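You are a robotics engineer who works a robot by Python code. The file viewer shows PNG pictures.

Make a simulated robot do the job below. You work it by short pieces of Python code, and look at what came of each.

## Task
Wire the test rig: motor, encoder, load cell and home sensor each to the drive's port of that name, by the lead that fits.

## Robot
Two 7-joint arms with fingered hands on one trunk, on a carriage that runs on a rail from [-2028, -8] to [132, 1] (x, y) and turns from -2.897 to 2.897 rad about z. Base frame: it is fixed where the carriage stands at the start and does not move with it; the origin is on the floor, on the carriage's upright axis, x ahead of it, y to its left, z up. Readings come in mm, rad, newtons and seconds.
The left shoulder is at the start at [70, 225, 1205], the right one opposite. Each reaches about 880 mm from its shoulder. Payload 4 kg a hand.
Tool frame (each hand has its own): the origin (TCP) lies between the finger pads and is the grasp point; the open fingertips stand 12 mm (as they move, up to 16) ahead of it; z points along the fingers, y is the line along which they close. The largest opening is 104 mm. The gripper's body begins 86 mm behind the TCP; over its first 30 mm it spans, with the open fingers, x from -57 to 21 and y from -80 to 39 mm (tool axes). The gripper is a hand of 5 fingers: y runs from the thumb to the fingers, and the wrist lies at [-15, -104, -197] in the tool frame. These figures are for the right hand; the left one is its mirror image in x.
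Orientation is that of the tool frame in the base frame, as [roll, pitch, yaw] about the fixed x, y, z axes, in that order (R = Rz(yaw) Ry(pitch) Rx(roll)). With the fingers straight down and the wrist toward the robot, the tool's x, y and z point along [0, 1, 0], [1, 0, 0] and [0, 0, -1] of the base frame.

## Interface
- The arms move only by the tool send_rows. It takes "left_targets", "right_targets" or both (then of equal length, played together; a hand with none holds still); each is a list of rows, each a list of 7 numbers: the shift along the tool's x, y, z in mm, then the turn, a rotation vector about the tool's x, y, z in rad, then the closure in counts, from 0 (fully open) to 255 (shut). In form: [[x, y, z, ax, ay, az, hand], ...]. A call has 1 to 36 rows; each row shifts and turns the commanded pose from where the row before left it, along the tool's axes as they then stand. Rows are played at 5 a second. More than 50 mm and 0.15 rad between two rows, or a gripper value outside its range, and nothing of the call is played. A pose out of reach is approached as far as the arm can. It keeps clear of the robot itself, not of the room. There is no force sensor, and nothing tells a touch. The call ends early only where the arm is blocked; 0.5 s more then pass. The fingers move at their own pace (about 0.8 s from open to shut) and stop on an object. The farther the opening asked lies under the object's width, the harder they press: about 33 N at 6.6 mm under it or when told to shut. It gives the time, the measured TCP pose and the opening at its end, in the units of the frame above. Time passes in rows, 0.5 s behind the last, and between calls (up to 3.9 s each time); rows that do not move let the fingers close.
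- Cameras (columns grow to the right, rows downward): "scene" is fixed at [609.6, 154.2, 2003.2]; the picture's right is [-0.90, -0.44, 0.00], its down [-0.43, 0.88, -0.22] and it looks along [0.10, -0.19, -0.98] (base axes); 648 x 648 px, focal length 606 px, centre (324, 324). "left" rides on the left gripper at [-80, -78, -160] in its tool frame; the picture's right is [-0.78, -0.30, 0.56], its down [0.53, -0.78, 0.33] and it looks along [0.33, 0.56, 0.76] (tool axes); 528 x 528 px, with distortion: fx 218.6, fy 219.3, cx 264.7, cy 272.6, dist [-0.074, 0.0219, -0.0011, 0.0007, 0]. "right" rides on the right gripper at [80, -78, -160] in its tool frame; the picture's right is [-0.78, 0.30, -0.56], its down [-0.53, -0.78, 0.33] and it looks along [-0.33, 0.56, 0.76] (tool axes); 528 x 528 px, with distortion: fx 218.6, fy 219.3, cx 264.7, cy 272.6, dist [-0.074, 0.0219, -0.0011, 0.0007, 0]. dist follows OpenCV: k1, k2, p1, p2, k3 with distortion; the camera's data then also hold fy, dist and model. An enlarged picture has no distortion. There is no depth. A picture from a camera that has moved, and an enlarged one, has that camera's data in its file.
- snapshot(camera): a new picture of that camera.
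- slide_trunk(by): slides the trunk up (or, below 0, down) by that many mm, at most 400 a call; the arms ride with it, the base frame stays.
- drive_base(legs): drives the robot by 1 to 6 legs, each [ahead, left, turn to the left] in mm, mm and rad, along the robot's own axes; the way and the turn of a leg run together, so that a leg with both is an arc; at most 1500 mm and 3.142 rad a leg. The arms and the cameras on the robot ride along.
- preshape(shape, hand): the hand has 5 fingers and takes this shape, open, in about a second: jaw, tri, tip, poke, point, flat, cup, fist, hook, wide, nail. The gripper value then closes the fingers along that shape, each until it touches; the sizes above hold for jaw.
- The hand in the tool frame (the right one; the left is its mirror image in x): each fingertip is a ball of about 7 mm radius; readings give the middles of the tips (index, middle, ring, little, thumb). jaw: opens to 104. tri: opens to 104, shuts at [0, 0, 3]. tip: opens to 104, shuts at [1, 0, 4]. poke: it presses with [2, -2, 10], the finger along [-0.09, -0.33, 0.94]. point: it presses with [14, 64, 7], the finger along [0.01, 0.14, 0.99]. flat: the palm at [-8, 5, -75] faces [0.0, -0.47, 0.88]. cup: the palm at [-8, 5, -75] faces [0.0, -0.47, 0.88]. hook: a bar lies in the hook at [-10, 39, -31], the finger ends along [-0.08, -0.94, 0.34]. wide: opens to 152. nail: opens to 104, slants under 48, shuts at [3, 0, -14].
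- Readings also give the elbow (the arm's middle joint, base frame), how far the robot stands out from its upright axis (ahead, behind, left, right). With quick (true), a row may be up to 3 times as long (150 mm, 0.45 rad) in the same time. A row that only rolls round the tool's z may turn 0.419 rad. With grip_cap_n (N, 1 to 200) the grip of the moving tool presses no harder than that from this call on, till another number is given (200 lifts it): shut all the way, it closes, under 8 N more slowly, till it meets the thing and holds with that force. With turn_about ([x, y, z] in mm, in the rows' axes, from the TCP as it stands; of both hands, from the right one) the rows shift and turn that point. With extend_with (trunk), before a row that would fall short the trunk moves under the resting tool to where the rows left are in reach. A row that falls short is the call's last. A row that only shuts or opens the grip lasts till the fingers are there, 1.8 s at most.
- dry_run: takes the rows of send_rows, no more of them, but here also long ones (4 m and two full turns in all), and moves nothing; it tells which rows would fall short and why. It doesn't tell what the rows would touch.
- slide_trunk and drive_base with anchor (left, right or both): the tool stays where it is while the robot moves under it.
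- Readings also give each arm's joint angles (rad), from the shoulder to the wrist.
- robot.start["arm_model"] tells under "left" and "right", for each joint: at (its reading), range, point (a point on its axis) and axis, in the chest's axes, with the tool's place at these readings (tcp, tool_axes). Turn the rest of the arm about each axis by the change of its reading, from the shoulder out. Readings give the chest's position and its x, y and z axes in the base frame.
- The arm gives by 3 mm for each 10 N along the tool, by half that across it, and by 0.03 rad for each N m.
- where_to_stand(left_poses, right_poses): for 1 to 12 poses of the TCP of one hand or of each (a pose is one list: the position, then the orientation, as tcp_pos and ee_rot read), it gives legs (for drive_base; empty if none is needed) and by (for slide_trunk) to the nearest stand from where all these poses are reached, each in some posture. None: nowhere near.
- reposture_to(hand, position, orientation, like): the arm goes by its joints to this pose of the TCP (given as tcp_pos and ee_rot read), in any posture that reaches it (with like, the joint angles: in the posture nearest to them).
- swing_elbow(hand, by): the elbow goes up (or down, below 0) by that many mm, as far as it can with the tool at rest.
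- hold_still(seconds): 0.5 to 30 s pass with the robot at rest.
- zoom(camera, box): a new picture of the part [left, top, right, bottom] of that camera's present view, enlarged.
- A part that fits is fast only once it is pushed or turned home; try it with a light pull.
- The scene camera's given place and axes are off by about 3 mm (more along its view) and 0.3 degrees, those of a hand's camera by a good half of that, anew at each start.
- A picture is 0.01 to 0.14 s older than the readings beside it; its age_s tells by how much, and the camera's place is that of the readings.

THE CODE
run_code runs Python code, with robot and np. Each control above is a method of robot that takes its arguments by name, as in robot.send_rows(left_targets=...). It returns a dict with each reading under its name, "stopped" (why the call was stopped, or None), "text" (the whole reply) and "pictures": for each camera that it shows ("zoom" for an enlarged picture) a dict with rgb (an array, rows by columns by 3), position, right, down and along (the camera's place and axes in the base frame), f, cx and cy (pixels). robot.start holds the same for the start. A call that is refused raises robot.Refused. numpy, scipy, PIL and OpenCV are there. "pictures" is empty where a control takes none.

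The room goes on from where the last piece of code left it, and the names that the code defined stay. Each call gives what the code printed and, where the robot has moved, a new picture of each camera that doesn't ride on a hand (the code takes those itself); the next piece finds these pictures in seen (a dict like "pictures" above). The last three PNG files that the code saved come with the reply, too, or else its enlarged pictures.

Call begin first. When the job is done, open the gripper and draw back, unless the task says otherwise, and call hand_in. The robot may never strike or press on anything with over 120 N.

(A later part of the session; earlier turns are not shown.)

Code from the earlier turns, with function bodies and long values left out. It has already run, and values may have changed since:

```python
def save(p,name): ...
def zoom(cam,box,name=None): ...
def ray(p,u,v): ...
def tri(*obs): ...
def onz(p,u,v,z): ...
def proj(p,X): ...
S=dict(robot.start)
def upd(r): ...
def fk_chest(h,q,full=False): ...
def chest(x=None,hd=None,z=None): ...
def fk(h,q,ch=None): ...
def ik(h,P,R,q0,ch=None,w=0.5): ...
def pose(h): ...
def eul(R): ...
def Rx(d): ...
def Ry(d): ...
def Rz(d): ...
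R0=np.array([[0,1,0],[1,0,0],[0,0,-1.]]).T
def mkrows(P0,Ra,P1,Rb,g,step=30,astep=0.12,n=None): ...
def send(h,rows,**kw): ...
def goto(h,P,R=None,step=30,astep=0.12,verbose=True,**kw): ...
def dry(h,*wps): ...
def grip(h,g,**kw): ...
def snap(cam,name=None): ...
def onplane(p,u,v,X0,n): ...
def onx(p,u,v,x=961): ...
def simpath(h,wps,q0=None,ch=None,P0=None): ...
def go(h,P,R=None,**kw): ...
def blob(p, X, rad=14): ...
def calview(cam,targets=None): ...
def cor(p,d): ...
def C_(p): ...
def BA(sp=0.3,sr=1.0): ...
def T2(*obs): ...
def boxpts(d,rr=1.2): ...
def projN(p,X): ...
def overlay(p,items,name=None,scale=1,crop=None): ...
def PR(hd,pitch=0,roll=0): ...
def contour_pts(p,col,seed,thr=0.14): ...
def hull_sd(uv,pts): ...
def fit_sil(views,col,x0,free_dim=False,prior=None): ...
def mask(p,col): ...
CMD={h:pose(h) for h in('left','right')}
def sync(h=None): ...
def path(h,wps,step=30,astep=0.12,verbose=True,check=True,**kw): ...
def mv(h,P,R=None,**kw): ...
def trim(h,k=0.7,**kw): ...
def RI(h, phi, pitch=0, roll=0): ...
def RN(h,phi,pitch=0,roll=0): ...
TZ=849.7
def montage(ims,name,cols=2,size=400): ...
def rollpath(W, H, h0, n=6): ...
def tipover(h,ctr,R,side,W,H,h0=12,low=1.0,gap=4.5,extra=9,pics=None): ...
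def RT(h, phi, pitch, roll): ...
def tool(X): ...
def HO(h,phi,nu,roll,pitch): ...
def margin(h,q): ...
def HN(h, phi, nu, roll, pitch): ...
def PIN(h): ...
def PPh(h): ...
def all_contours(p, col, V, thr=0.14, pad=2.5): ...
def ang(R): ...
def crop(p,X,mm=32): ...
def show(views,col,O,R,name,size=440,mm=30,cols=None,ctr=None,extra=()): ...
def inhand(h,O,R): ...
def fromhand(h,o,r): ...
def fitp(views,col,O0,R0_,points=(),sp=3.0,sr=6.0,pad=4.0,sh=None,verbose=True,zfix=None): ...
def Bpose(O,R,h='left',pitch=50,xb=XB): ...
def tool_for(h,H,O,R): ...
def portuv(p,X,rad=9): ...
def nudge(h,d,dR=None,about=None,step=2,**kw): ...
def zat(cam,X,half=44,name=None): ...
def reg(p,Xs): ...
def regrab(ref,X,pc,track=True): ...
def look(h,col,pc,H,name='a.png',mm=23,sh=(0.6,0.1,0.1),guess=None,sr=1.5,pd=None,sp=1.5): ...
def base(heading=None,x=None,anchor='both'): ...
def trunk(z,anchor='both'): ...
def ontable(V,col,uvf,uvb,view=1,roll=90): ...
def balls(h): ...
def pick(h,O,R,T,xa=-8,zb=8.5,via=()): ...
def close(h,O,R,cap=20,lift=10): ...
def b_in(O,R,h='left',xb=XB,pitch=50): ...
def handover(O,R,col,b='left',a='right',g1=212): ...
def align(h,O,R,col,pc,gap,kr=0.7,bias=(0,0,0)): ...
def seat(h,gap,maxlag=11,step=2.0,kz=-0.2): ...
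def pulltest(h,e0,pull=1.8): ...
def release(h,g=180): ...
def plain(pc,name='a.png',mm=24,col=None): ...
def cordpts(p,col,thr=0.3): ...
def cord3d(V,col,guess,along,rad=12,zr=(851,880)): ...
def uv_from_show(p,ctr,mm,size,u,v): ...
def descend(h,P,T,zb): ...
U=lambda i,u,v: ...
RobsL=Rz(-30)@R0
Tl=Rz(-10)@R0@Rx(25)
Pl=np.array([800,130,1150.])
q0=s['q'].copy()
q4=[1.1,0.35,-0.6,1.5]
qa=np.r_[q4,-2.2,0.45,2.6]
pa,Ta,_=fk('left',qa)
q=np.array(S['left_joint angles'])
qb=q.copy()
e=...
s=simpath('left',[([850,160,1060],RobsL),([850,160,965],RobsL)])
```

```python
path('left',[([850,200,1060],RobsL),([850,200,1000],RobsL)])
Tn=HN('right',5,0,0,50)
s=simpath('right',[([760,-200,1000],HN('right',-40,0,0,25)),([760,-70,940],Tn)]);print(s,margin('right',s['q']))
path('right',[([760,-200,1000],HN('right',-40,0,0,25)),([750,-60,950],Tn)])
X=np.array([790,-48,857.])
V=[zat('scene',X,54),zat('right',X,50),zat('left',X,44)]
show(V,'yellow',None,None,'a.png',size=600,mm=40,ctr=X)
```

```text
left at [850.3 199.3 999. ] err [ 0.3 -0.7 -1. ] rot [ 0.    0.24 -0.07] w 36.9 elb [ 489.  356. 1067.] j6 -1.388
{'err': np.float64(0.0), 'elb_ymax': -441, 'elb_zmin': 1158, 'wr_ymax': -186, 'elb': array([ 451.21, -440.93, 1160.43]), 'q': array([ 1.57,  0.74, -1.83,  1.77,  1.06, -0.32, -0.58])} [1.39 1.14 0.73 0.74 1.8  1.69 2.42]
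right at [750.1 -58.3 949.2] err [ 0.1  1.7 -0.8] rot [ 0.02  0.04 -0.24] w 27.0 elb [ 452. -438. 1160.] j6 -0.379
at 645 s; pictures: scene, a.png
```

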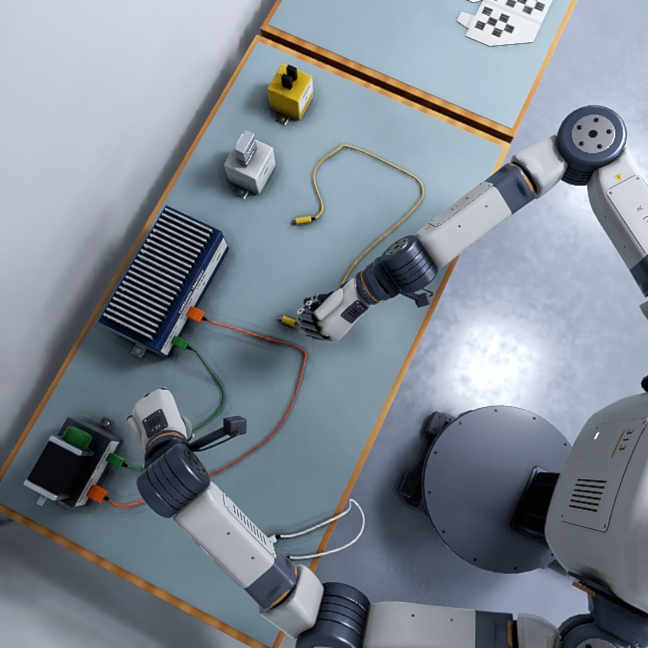

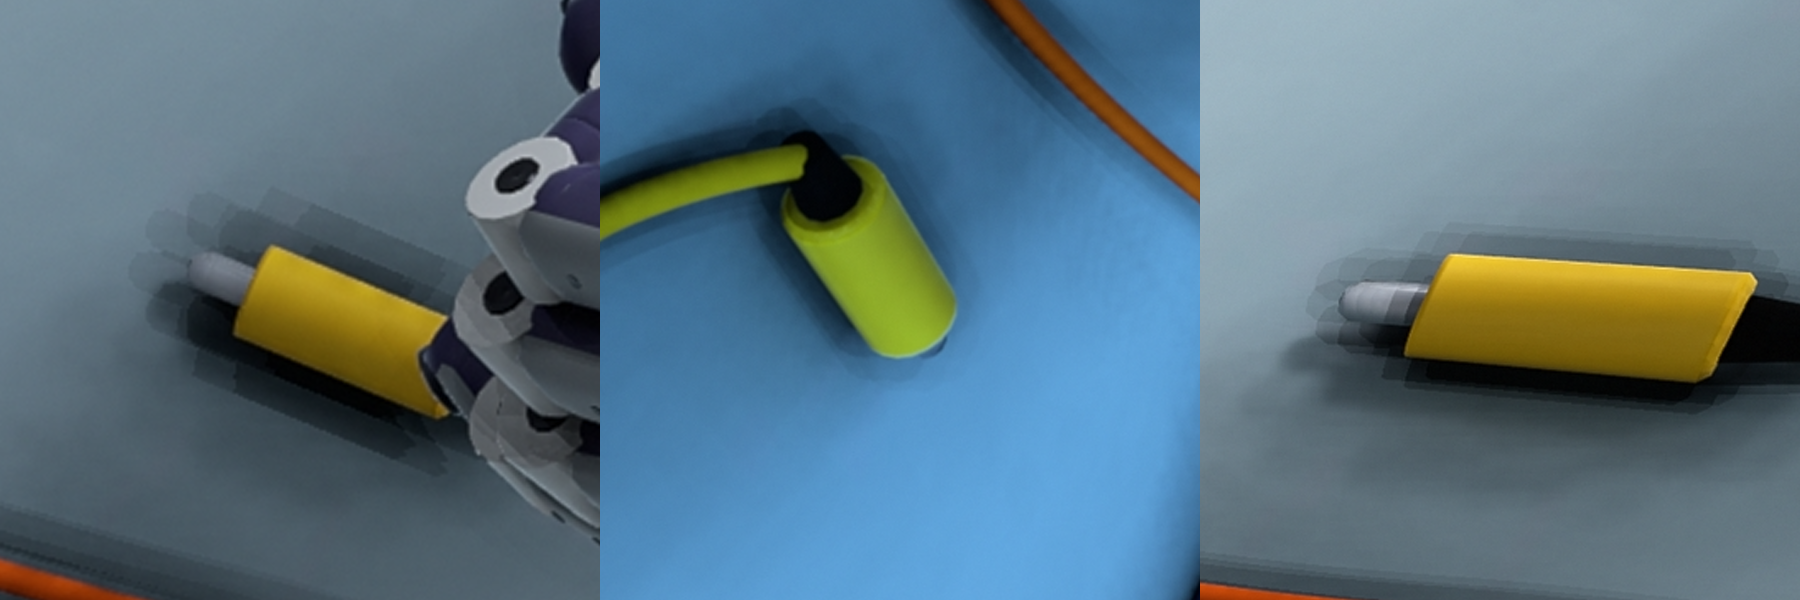

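```python
zc=TZ+6.9
a=onz(C_(V[0]),*uv_from_show(V[0],X,40,600,254,292),zc);b=onz(C_(V[0]),*uv_from_show(V[0],X,40,600,455,372),zc)
hd=np.degrees(np.arctan2(*(a-b)[1::-1]));print(a,hd)
O,R,V2=fitp(V,'yellow',a,PR(hd),sr=[0.3,0.5,4],zfix=zc,sh=[0.8,0.6,1.0])
show(V2,'yellow',O,R,'b.png',size=500,mm=35)
grip('right',190)
Ry0=PR(ang(R)[0])
Pb,Tb=Bpose(O,Ry0,'right',50,-21)
path('right',[(Pb+[0,0,45],Tb),(Pb+[0,0,22],Tb,8)]);trim('right')
print(Ry0.T@(balls('right').mean(0)-O),balls('right')[:,2]-TZ)
V=[zat('scene',O,54),zat('right',O,50),zat('left',O,44)]
O,R,V2=fitp(V,'yellow',O,R,sr=[0.3,0.5,2],zfix=zc,sh=[1.0,0.3,1.0])
show(V2,'yellow',O,R,'a.png',size=600,mm=40)
```

```text
[795.99 -46.33 856.6 ] 4.048697280568657
plug [796.67 -46.23 856.43] hd,pitch,roll [3.43 0.12 0.01] d [ 0.68  0.1  -0.17  0.01 -0.12 -0.62] shifts [ 0.28 -0.12 -1.27 -0.37 -0.54 -0.1 ] sd [0.43 0.43 0.19 0.3  0.33 0.29]
right width 27.0 [[0.5, 20.4, 3.7], [-8.8, -3.8, -47.8], [-24.8, -7.1, -55.1], [-37.1, -8.2, -62.0], [-0.2, -21.3, 2.8]]
right at [773.5 -45.7 881. ] err [-0.32  1.9  -0.32] rot [ 0.1  -0.01 -0.07] w 27.0 elb [ 464. -414. 1109.] j6 -0.326
right at [774.2 -46.7 880.6] err [ 0.38  0.9  -0.72] rot [-0.03  0.09 -0.04] w 27.0 elb [ 464. -414. 1109.] j6 -0.323
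[-20.07   0.42  21.96] [28.13 29.26]
plug [796.96 -46.5  856.41] hd,pitch,roll [3.02 0.33 0.02] d [ 0.29 -0.27 -0.01  0.01 -0.21 -0.41] shifts [ 0.44  0.11 -0.34 -0.04 -0.45  0.27] sd [0.48 0.33 0.17 0.3  0.33 0.4 ]
at 647 s; pictures: scene, b.png, a.png
```

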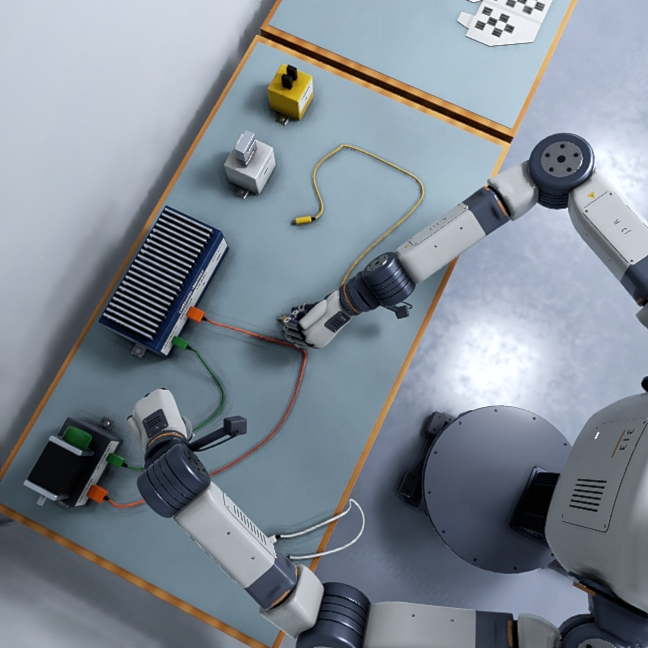

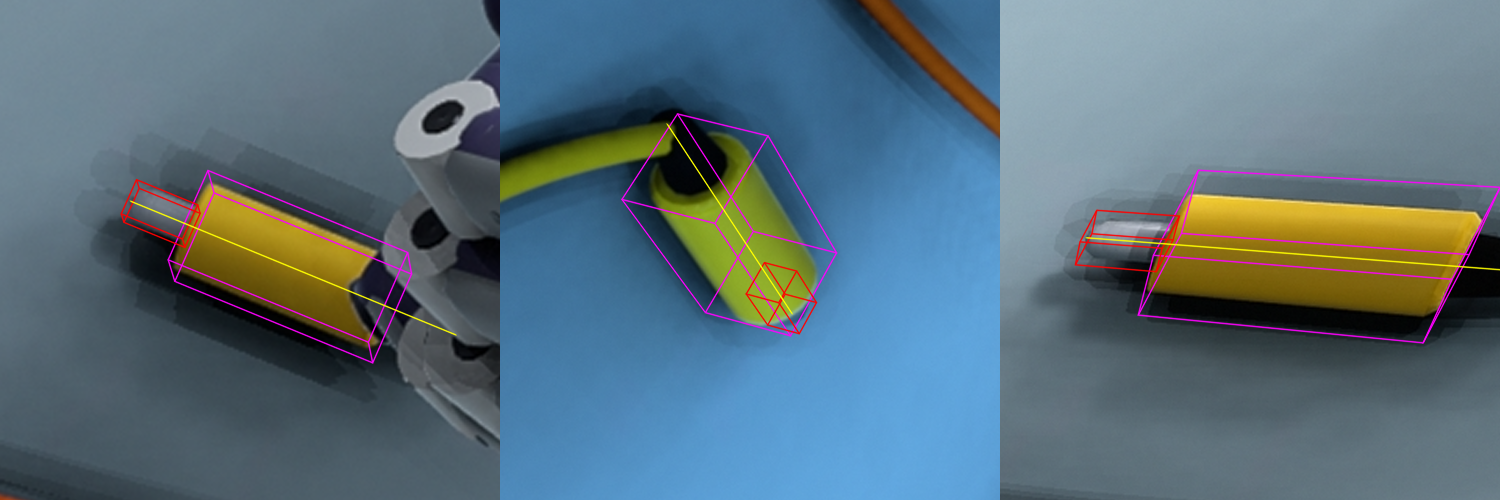

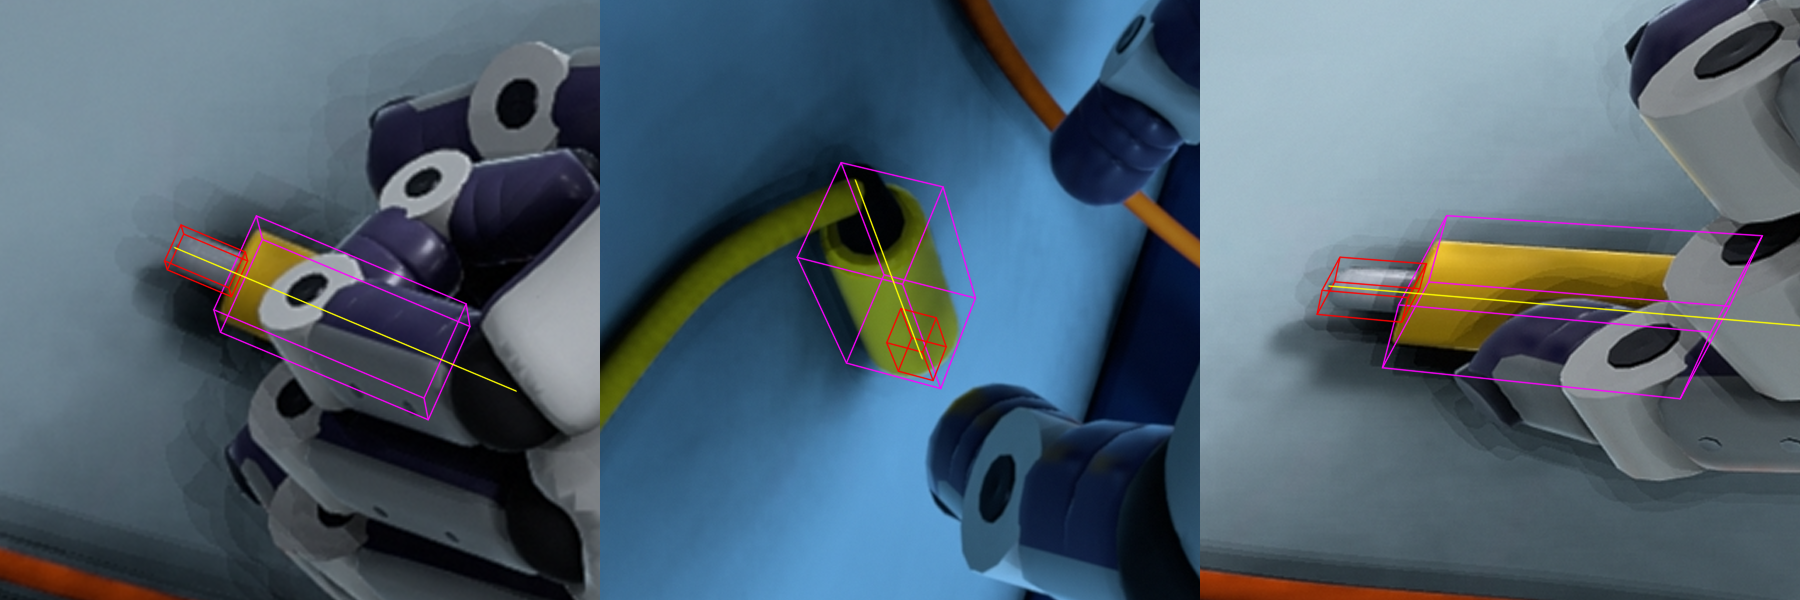

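```python
Ry0=PR(ang(R)[0]);tg=O+Ry0@[-21,0,0];tg[2]=TZ+8.0
P=tg-Tb@PPh('right')-(pose('right')[0]-CMD['right'][0])*[0.5,0.5,0]
descend('right',P,Tb,8.0)
print(Ry0.T@(balls('right').mean(0)-O))
```

```text
ball heights [ 9.37 10.41] err [ 0.78 -0.94 -1.79]
  ball heights [8.83 9.96] err [-0.62  0.06 -0.99]
  ball heights [8.13 9.26] err [ 2.28 -0.24 -0.57]
  ball heights [7.77 8.82] err [ 1.78  0.26 -0.42]
[-18.91  -0.71   1.58]
at 650 s; pictures: scene
```

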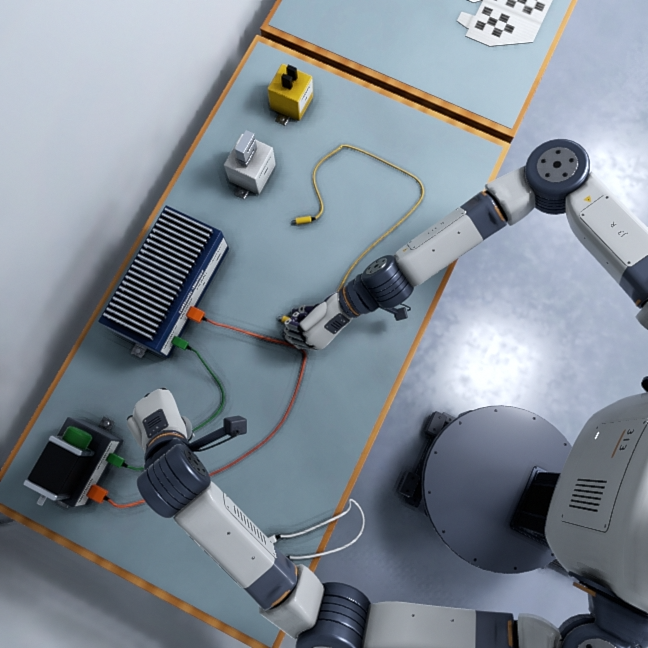

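```python
nudge('right',[-1.8,0.5,0],step=1);print(Ry0.T@(balls('right').mean(0)-O),balls('right')[:,2]-TZ)
YH=close('right',O,Ry0,cap=15,lift=12)
O,R=fromhand('right',*YH)
V=[zat('right',O,50),zat('scene',O,54),zat('left',O,44)]
O,R,V2=fitp(V,'yellow',O,R,sr=[0.3,4,4],sh=[0.3,1.0,0.8],sp=1.5)
show(V2,'yellow',O,R,'a.png',size=600,mm=35)
print(R.T@(balls('right')-O).T,S['right_width'])
```

```text
right at [772.4 -47.6 859.6] err [ 0.28  0.06 -1.02] rot [0.09 0.04 0.22] w 26.5 elb [ 467. -415. 1093.] j6 -0.309
[-22.18  -0.23   0.98] [7.17 8.22]
right width 8.9 [[0.8, 12.2, 5.1], [-8.8, -3.8, -47.8], [-24.8, -7.1, -55.1], [-37.1, -8.2, -62.0], [0.1, -14.1, 3.0]]
right at [773.6 -48.4 872.5] err [ 1.48 -0.74 -0.12] rot [0.06 0.04 0.  ] w 7.9 elb [ 465. -414. 1101.] j6 -0.318
[[1.0, 10.0, 3.3], [-8.1, -3.1, -59.5], [-24.9, -4.5, -65.4], [-36.4, -4.8, -71.1], [3.5, -13.6, 2.2]]
plug [795.91 -48.33 862.84] hd,pitch,roll [-4.57 -2.94 -0.31] d [-2.33 -0.11 -3.5   0.    2.79 -7.5 ] shifts [-0.11 -0.15  0.77 -0.32  0.12 -0.62] sd [0.41 0.39 0.35 0.3  0.55 0.54]
[[-22.07 -21.16]
 [  8.29 -15.42]
 [  5.7    4.39]] 7.9
at 654 s; pictures: scene, a.png
```

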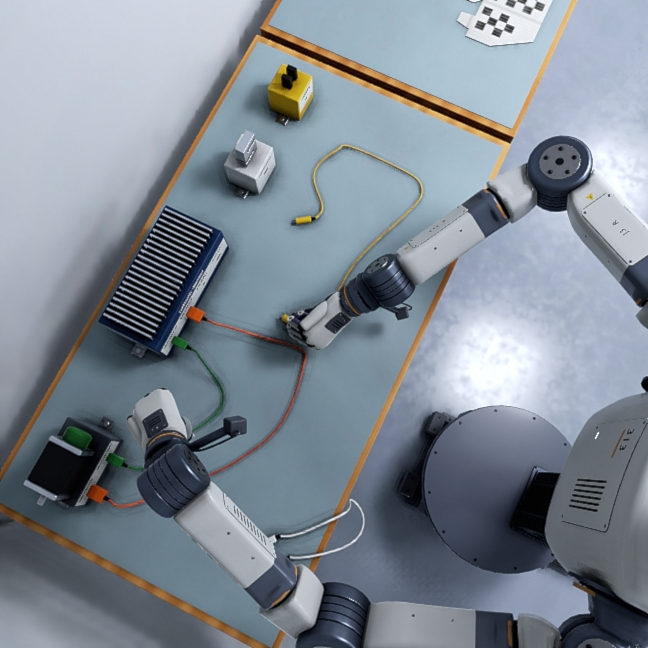

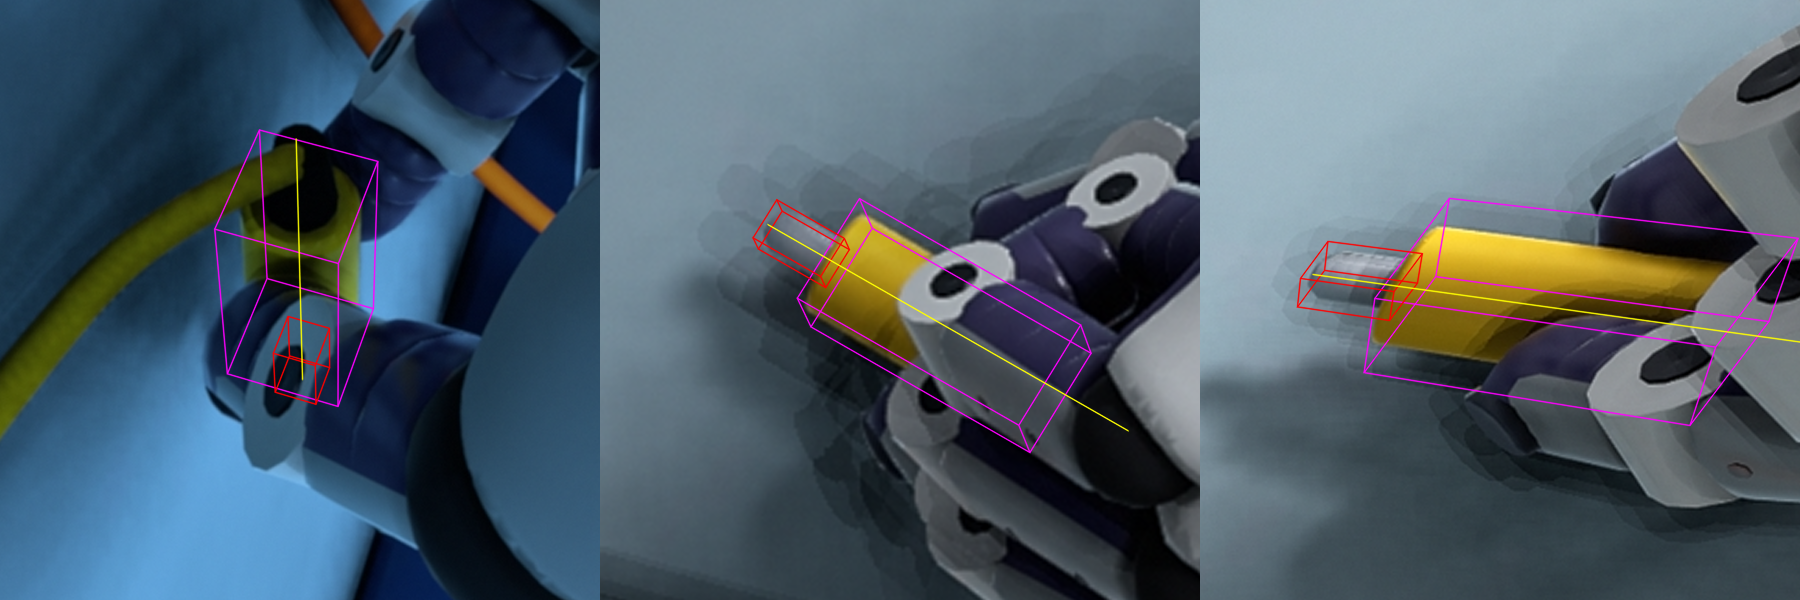

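```python
def st(h,tag=''):
    b=balls(h);print(tag,'h',(b[:,2]-TZ).round(1),'err',(pose(h)[0]-CMD[h][0]).round(1),'w',S[h+'_width'],np.array(S[h+'_fingertips'])[[0,4]].tolist())
nudge('right',[0,0,-6.5],step=1.5,verbose=False);st('right','down')
grip('right',205,grip_cap_n=200);st('right','open')
V=[zat('right',O,50),zat('scene',O,54),zat('left',O,44)]
O[2]=zc
O,R,V2=fitp(V,'yellow',O,PR(ang(R)[0]),sr=[0.3,0.5,5],sh=[0.3,1.0,0.8],sp=2,zfix=zc)
show(V2,'yellow',O,R,'a.png',size=600,mm=35)
print(R.T@(balls('right')-O).T)
```

```text
down h [11.5 11.2] err [ 1.5  0.6 -2. ] w 6.3 [[1.0, 10.0, 3.3], [1.3, -12.6, 3.3]]
right width 22.1 [[0.2, 17.3, 3.4], [-7.5, -4.2, -51.6], [-25.3, -6.8, -59.2], [-36.3, -8.3, -62.0], [-1.0, -17.7, 3.0]]
open h [12.2 13.3] err [ 1.5  0.7 -1.9] w 22.1 [[0.2, 17.3, 3.4], [-1.0, -17.7, 3.0]]
plug [795.17 -45.25 856.16] hd,pitch,roll [ 0.96  0.68 -0.01] d [-0.73  3.07 -0.44  0.02 -0.68  5.53] shifts [-0.87 -0.34 -0.06 -0.28 -1.02 -0.17] sd [0.42 0.36 0.17 0.3  0.33 0.45]
[[-19.8  -17.82]
 [ 16.01 -18.94]
 [  5.95   7.06]]
at 657 s; pictures: scene, a.png
```

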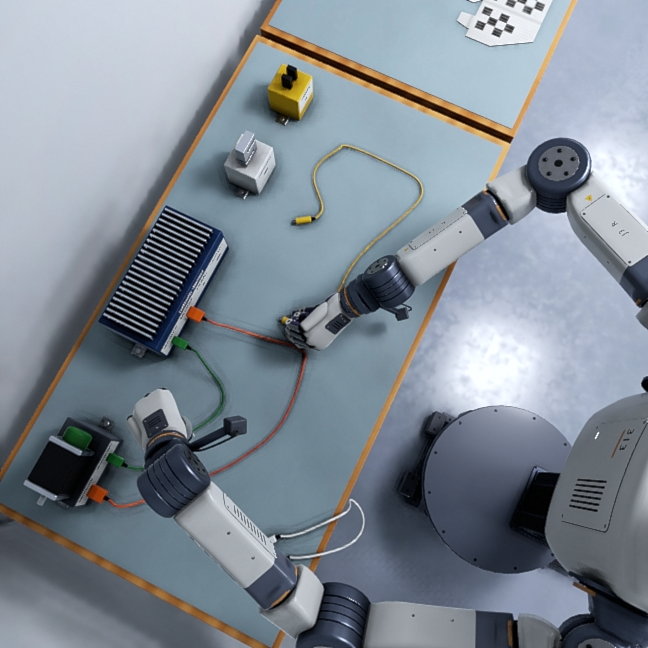

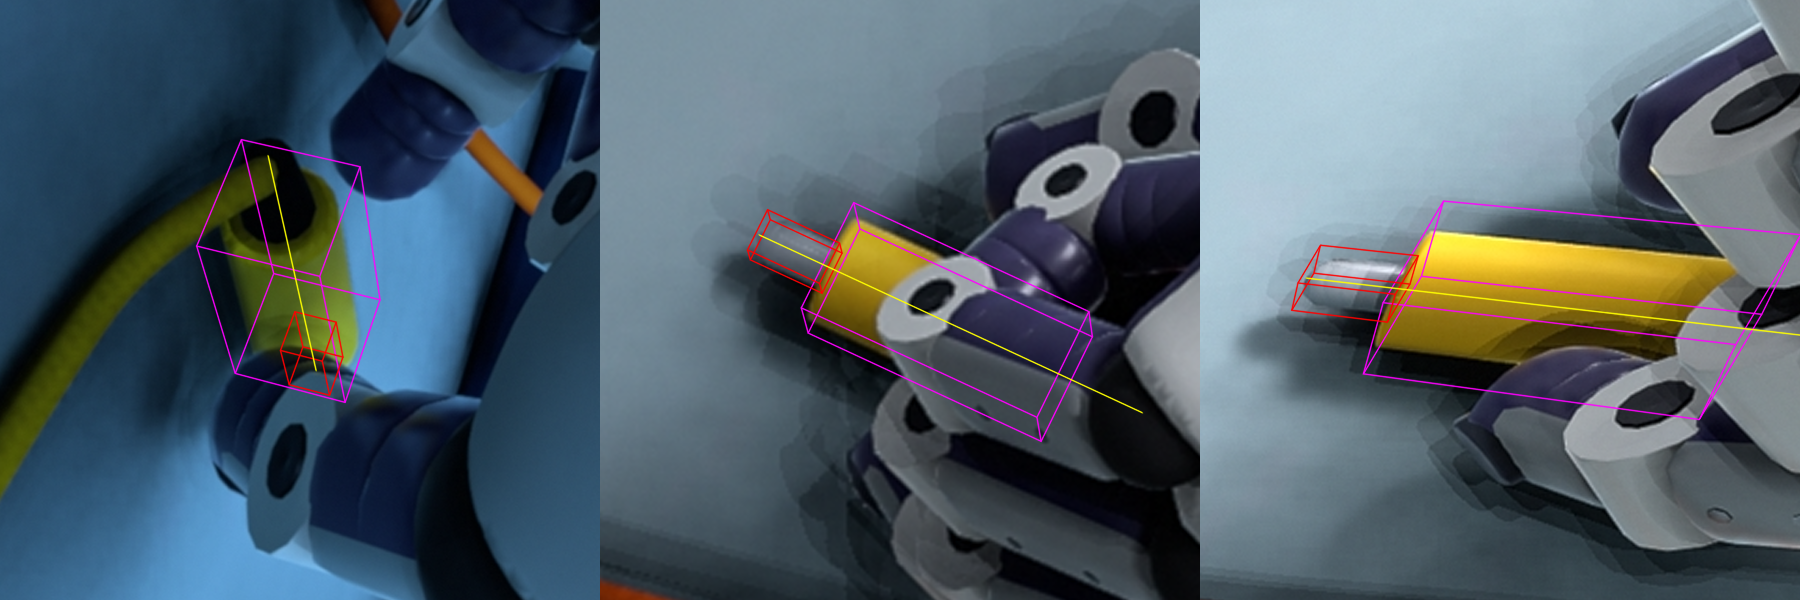

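```python
Ry0=PR(ang(R)[0])
grip('right',213);st('right')
for i in range(6):
    e=O+Ry0@[-21.5,0,0]-balls('right').mean(0);e[2]=TZ+8.2-balls('right')[:,2].mean()
    print(e)
    if abs(e[2])<0.35 and np.abs(e[:2]).max()<1.2: break
    e[:2]*=0.6;e[2]=max(0.7*e[2],-2.5)
    nudge('right',e,step=0.8,verbose=False);st('right')
```

```text
right width 15.4 [[0.0, 15.7, 3.8], [-9.0, -3.6, -46.9], [-24.8, -7.4, -54.4], [-36.9, -8.2, -60.9], [-0.3, -16.8, 2.8]]
 h [12.  12.8] err [ 1.5  0.7 -2. ] w 15.4 [[0.0, 15.7, 3.8], [-0.3, -16.8, 2.8]]
[-2.57  1.77 -4.19]
 h [10.3 11.1] err [ 0.9  0.4 -1.2] w 16.7 [[0.0, 15.7, 3.8], [-0.3, -16.8, 2.8]]
[-0.47  0.97 -2.49]
 h [ 9.6 10.4] err [ 1.   0.9 -0.2] w 16.7 [[0.0, 15.7, 3.8], [-0.3, -16.8, 2.8]]
[-0.27 -0.13 -1.79]
 h [6.9 8.6] err [ 0.2  1.1 -0.7] w 16.7 [[0.2, 15.4, 4.9], [-0.3, -16.8, 2.8]]
[ 0.36 -0.09  0.44]
 h [6.9 8.6] err [-0.1  1.  -1. ] w 16.6 [[0.2, 15.4, 4.9], [-0.3, -16.8, 2.8]]
[0.46 0.   0.44]
 h [8.1 8.2] err [-0.1  1.2 -1.7] w 19.1 [[-0.2, 15.4, 2.9], [-0.3, -16.8, 2.8]]
[ 0.8  -0.16  0.04]
at 662 s; pictures: scene
```

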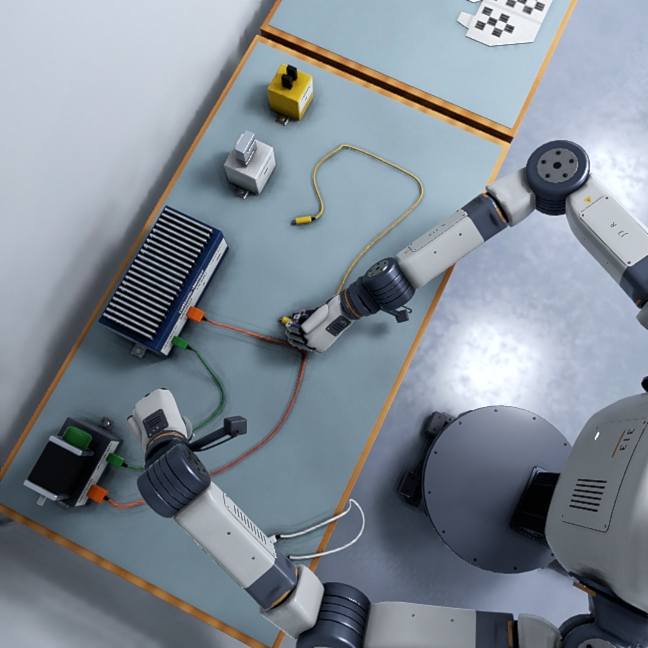

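```python
grip('right',255,grip_cap_n=6);st('right','6N')
send('right',[[0,0,0,0,0,0,255]]*2);st('right','wait')
```

```text
right width 7.7 [[0.0, 12.1, 4.0], [-9.0, -3.6, -46.9], [-24.8, -7.4, -54.4], [-36.7, -7.3, -62.1], [0.2, -12.9, 2.3]]
6N h [7.8 8.7] err [-0.2  1.3 -1.1] w 7.7 [[0.0, 12.1, 4.0], [0.2, -12.9, 2.3]]
wait h [8.  8.9] err [-0.   1.2 -0.9] w 8.6 [[0.0, 12.1, 4.0], [-0.2, -12.6, 2.8]]
at 664 s; pictures: scene
```

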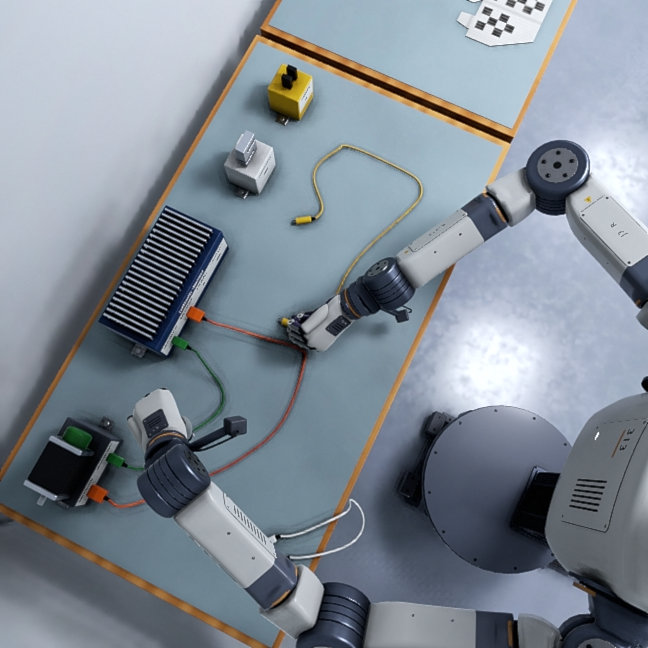

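```python
nudge('right',[0,0,-1.0],step=0.5,verbose=False);st('right','down')
YH=inhand('right',O,Ry0)
nudge('right',[0,0,6],step=1.5,verbose=False);st('right','up')
def fit_in(h,col,H,name='a.png',sr=(0.3,4,4),mm=32,sp=1.5):
    o='left' if h=='right' else 'right'
    O,R=fromhand(h,*H);V=[zat(h,O,50),zat('scene',O,54),zat(o,O,44)]
    O,R,V2=fitp(V,col,O,R,sr=list(sr),sh=[0.3,1.0,0.8],sp=sp);show(V2,col,O,R,name,size=520,mm=mm)
    print('balls in plug frame',(R.T@(balls(h)-O).T).T.round(1).tolist(),'w',S[h+'_width']);return O,R
O,R=fit_in('right','yellow',YH,'b.png');YH=inhand('right',O,R)
grip('right',255,grip_cap_n=20);send('right',[[0,0,0,0,0,0,255]]*3);st('right','20N')
O,R=fit_in('right','yellow',YH)
```

```text
down h [7.6 8.5] err [-0.1  1.2 -0.3] w 9.2 [[0.0, 12.1, 4.0], [-0.2, -12.6, 2.8]]
up h [13. 14.] err [ 0.6 -0.7 -0.9] w 10.0 [[0.0, 12.1, 4.0], [-0.2, -12.6, 2.8]]
plug [794.61 -43.66 858.32] hd,pitch,roll [ 2.74 -1.17 -0.09] d [-1.26  3.54 -3.25  0.    1.17  1.86] shifts [-0.07 -0.17  0.24  0.36 -0.2  -0.33] sd [0.41 0.38 0.34 0.3  0.43 0.46]
balls in plug frame [[-20.7, 10.1, 4.0], [-21.2, -14.6, 4.9]] w 10.0
right width 7.9 [[0.8, 10.9, 4.4], [-8.4, -3.1, -56.1], [-25.2, -5.6, -64.4], [-36.6, -6.3, -70.3], [0.1, -11.2, 3.3]]
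20N h [12.3 13.5] err [ 0.7 -0.5 -0.8] w 7.7 [[0.8, 10.9, 4.4], [0.1, -11.2, 3.3]]
plug [794.93 -43.72 858.16] hd,pitch,roll [ 1.7  -0.85 -0.11] d [ 0.22 -0.26 -0.26  0.01 -0.31 -1.04] shifts [ 0.01 -0.05  0.4  -0.03 -0.   -0.64] sd [0.41 0.38 0.35 0.3  0.47 0.45]
balls in plug frame [[-21.2, 8.8, 3.5], [-21.0, -13.3, 4.7]] w 7.7
at 667 s; pictures: scene, b.png, a.png
```

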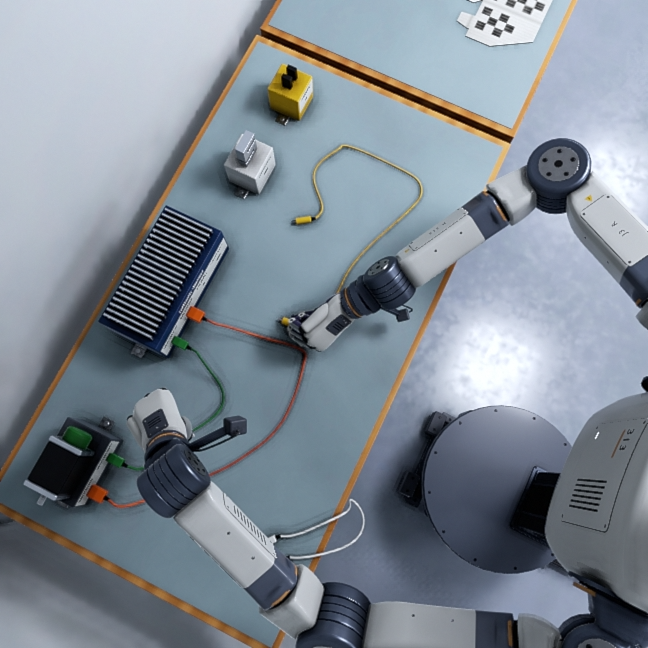

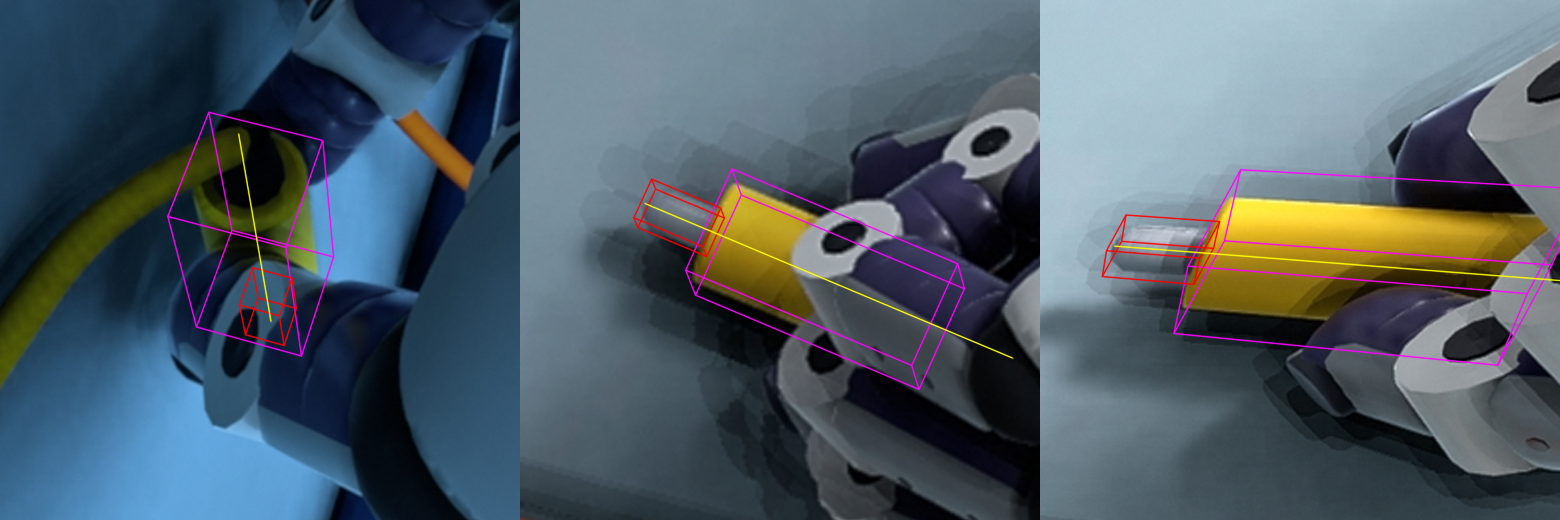

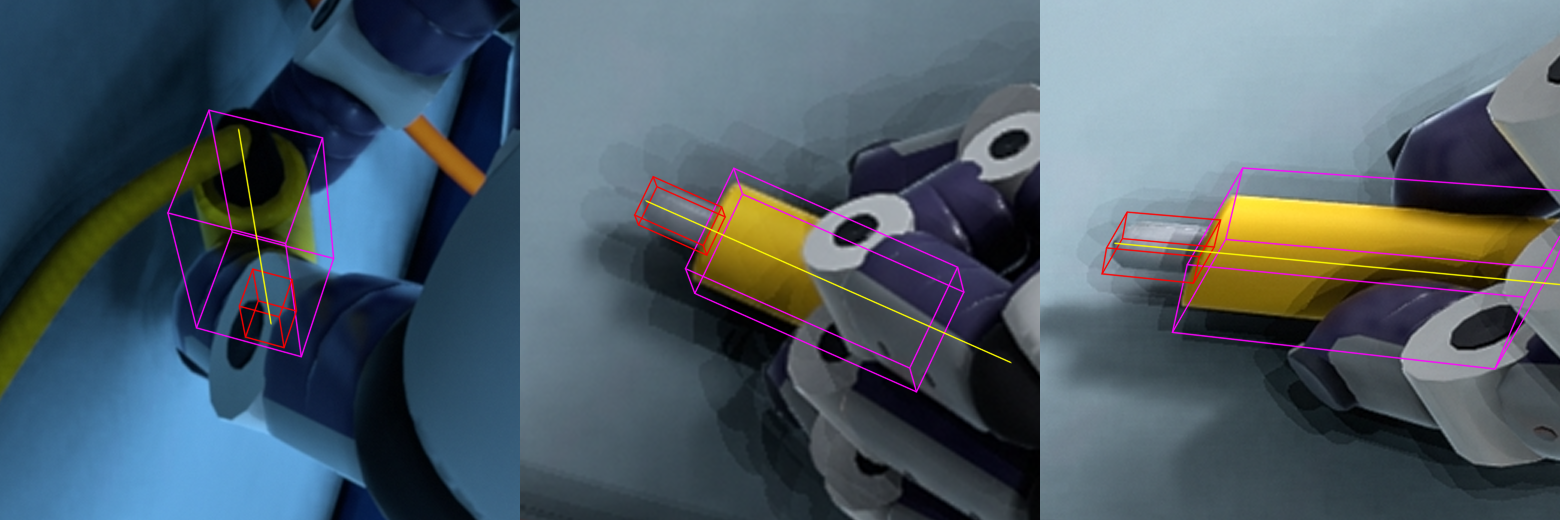

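```python
YH=inhand('right',O,R)
nudge('right',[0,0,25],step=4,verbose=False);st('right','up')
path('left',[([850,150,930],RobsL)])
O,R=fit_in('right','yellow',YH,mm=26)
```

```text
up h [38.6 39.8] err [ 1.  -0.7  0.5] w 7.6 [[0.8, 10.9, 4.4], [0.1, -11.2, 3.3]]
left at [851.1 149.6 929.6] err [ 1.1 -0.4 -0.4] rot [ 0.    0.24 -0.07] w 36.9 elb [ 485.  334. 1034.] j6 -1.262
plug [794.19 -44.12 883.74] hd,pitch,roll [ 2.15 -1.01 -0.11] d [-1.14 -0.41 -0.72 -0.01  0.15  0.45] shifts [-0.04 -0.1  -0.4  -0.12  0.53 -0.81] sd [0.45 0.44 0.34 0.3  0.44 0.48]
balls in plug frame [[-20.0, 9.3, 4.2], [-20.0, -12.8, 5.4]] w 7.6
at 670 s; pictures: scene, a.png
```

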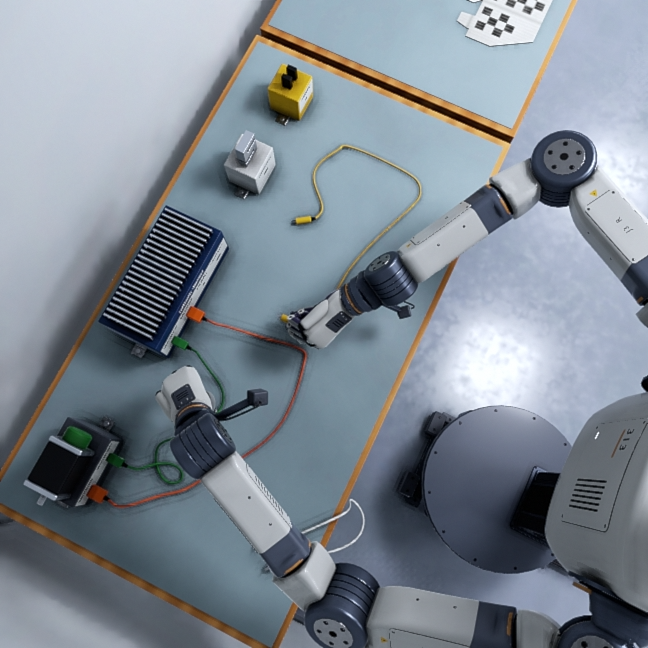

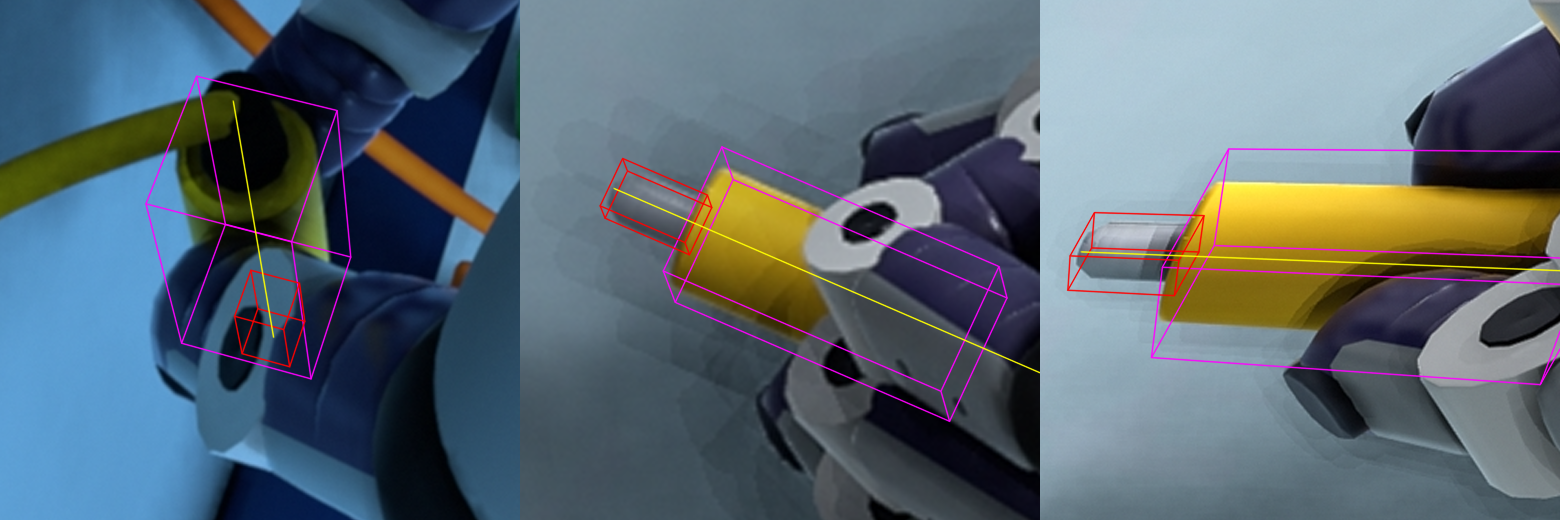

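```python
YH=inhand('right',O,R)
nudge('right',[0,0,-22],step=4,verbose=False);st('right','low')
O,R=fit_in('right','yellow',YH,'b.png',mm=26);YH=inhand('right',O,R)
grip('right',255,grip_cap_n=200);send('right',[[0,0,0,0,0,0,255]]*10);st('right','full')
O,R=fit_in('right','yellow',YH,mm=26)
```

```text
low h [16.2 17.4] err [-0.5  0.4  0.1] w 7.6 [[0.8, 10.9, 4.4], [0.1, -11.2, 3.3]]
plug [793.87 -43.62 862.41] hd,pitch,roll [ 1.68 -0.95 -0.11] d [ 1.29 -0.4   1.08  0.   -0.06 -0.47] shifts [ 0.05  0.03 -0.59  0.32  0.39 -0.49] sd [0.45 0.45 0.4  0.3  0.65 0.55]
balls in plug frame [[-21.3, 9.6, 3.1], [-21.1, -12.5, 4.3]] w 7.6
right width 6.8 [[8.5, 9.5, 4.9], [-7.6, -2.0, -57.3], [-25.5, -4.0, -65.9], [-36.1, -6.2, -70.0], [-4.5, -8.4, 2.1]]
full h [20.8 26.6] err [-0.4  0.4 -0.1] w 0.6 [[6.5, -22.7, -9.9], [-3.0, 16.4, -7.7]]
plug [792.81 -42.85 855.93] hd,pitch,roll [27.26  0.88 -0.09] d [-1.16  0.78 -6.28  0.   -1.85 25.58] shifts [-0.21 -0.1  -0.89  0.77  0.43 -0.39] sd [0.45 0.34 0.59 0.3  0.97 0.4 ]
balls in plug frame [[-41.1, -8.2, 15.2], [-18.1, 24.4, 20.7]] w 0.6
at 675 s; pictures: scene, b.png, a.png
```

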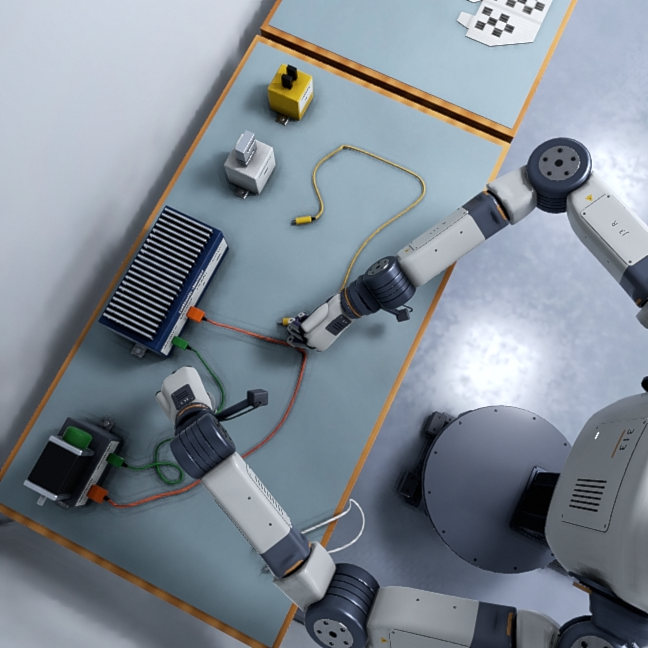

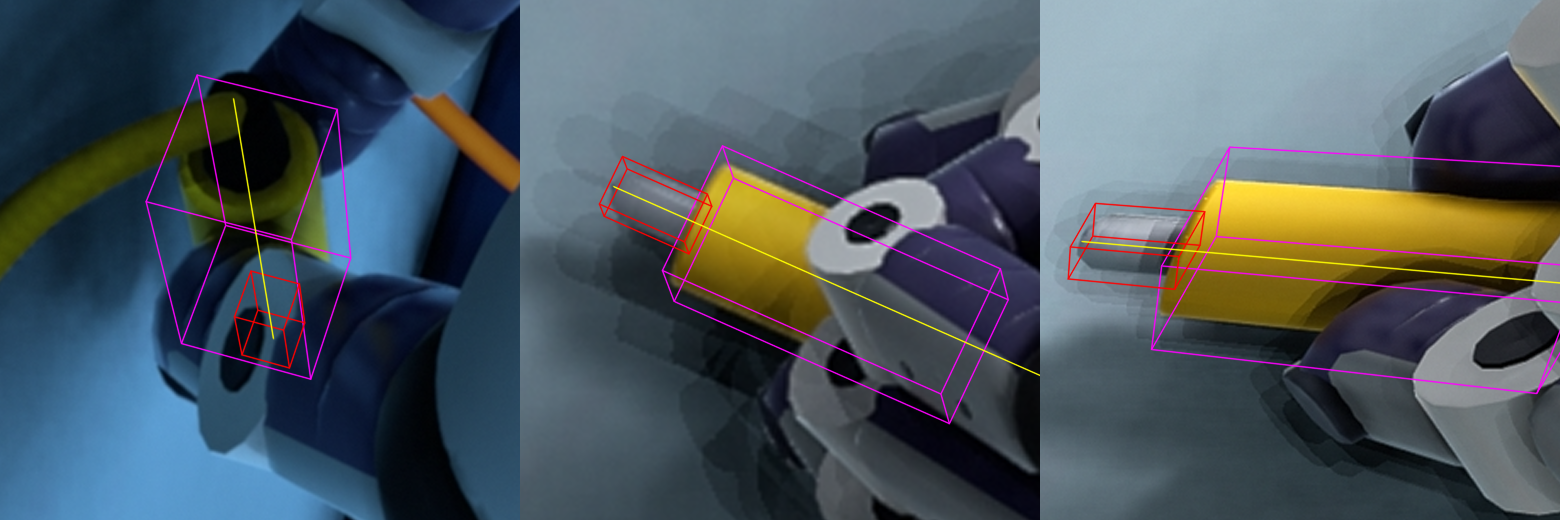

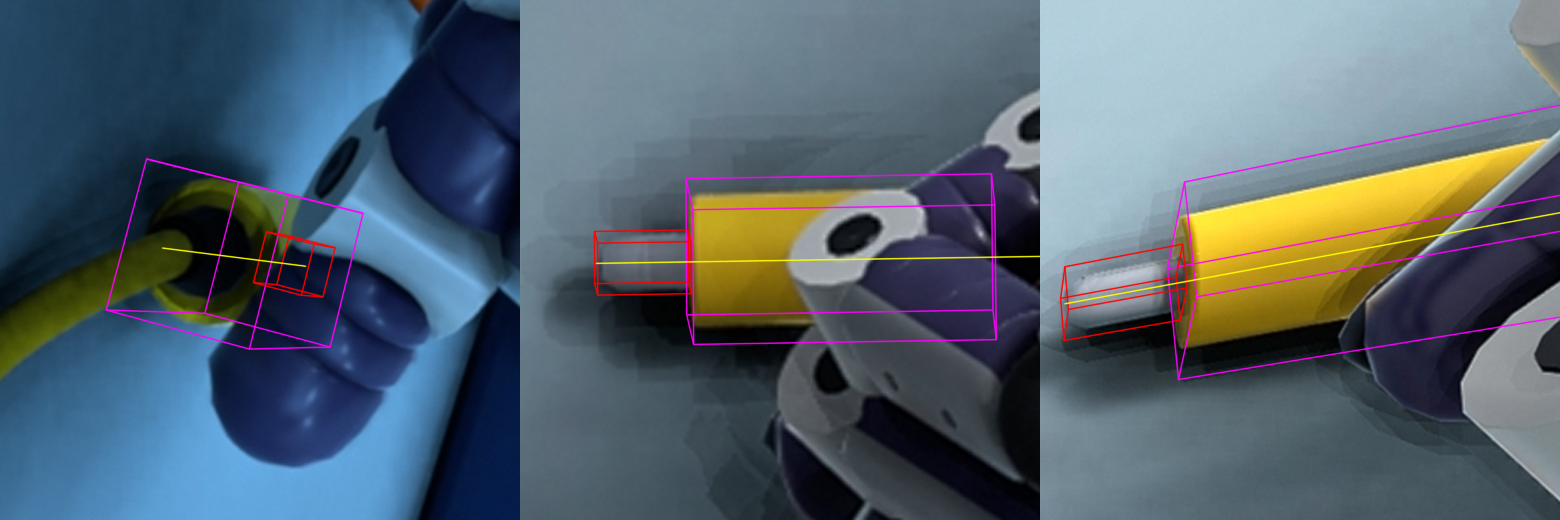

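```python
nudge('right',[0,0,14],step=4,verbose=False)
grip('right',190);st('right')
V=[zat('right',O,50),zat('scene',O,54),zat('left',O,44)]
O[2]=zc
O,R,V2=fitp(V,'yellow',O,PR(ang(R)[0]),sr=[0.3,0.5,5],sh=[0.3,1.0,0.8],sp=2,zfix=zc)
Ry0=PR(ang(R)[0])
Pb,Tb=Bpose(O,Ry0,'right',38,-22)
path('right',[(Pb+[0,0,40],Tb),(Pb+[0,0,22],Tb,8)]);trim('right')
V=[zat('right',O,50),zat('scene',O,54),zat('left',O,44)]
O,R,V2=fitp(V,'yellow',O,R,sr=[0.3,0.5,2],zfix=zc,sh=[0.3,1.0,0.8])
show(V2,'yellow',O,R,'a.png',size=600,mm=50)
print(R.T@(balls('right')-O).T)
```

```text
right width 25.8 [[-0.1, 20.3, 4.1], [-8.1, -3.7, -47.1], [-24.8, -6.6, -55.9], [-35.8, -8.2, -62.1], [0.2, -22.0, 3.3]]
 h [29.2 29.5] err [ 0.7 -1.1 -1.7] w 25.8 [[-0.1, 20.3, 4.1], [0.2, -22.0, 3.3]]
plug [792.25 -41.96 856.41] hd,pitch,roll [27.77  0.04  0.01] d [-0.56  0.88 -0.19  0.01 -0.04  0.5 ] shifts [-0.43 -0.21 -0.89 -0.15  0.06 -0.64] sd [0.43 0.32 0.17 0.3  0.35 0.32]
right at [772.8 -53.  880.5] err [ 1.12 -0.21 -1.13] rot [-0.19  0.11 -0.21] w 25.5 elb [ 476. -392. 1100.] j6 -0.771
right at [771.8 -52.8 881.3] err [ 0.12 -0.01 -0.33] rot [-0.27  0.07 -0.33] w 25.5 elb [ 476. -392. 1100.] j6 -0.77
plug [792.42 -42.55 856.36] hd,pitch,roll [27.92  0.56  0.02] d [ 0.17 -0.59 -0.05  0.02 -0.52  0.15] shifts [-0.42 -0.11 -0.84  0.4   0.05 -0.17] sd [0.33 0.37 0.18 0.3  0.34 0.36]
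[[-20.05 -21.13]
 [ 20.87 -21.42]
 [ 21.87  22.5 ]]
at 681 s; pictures: scene, a.png
```

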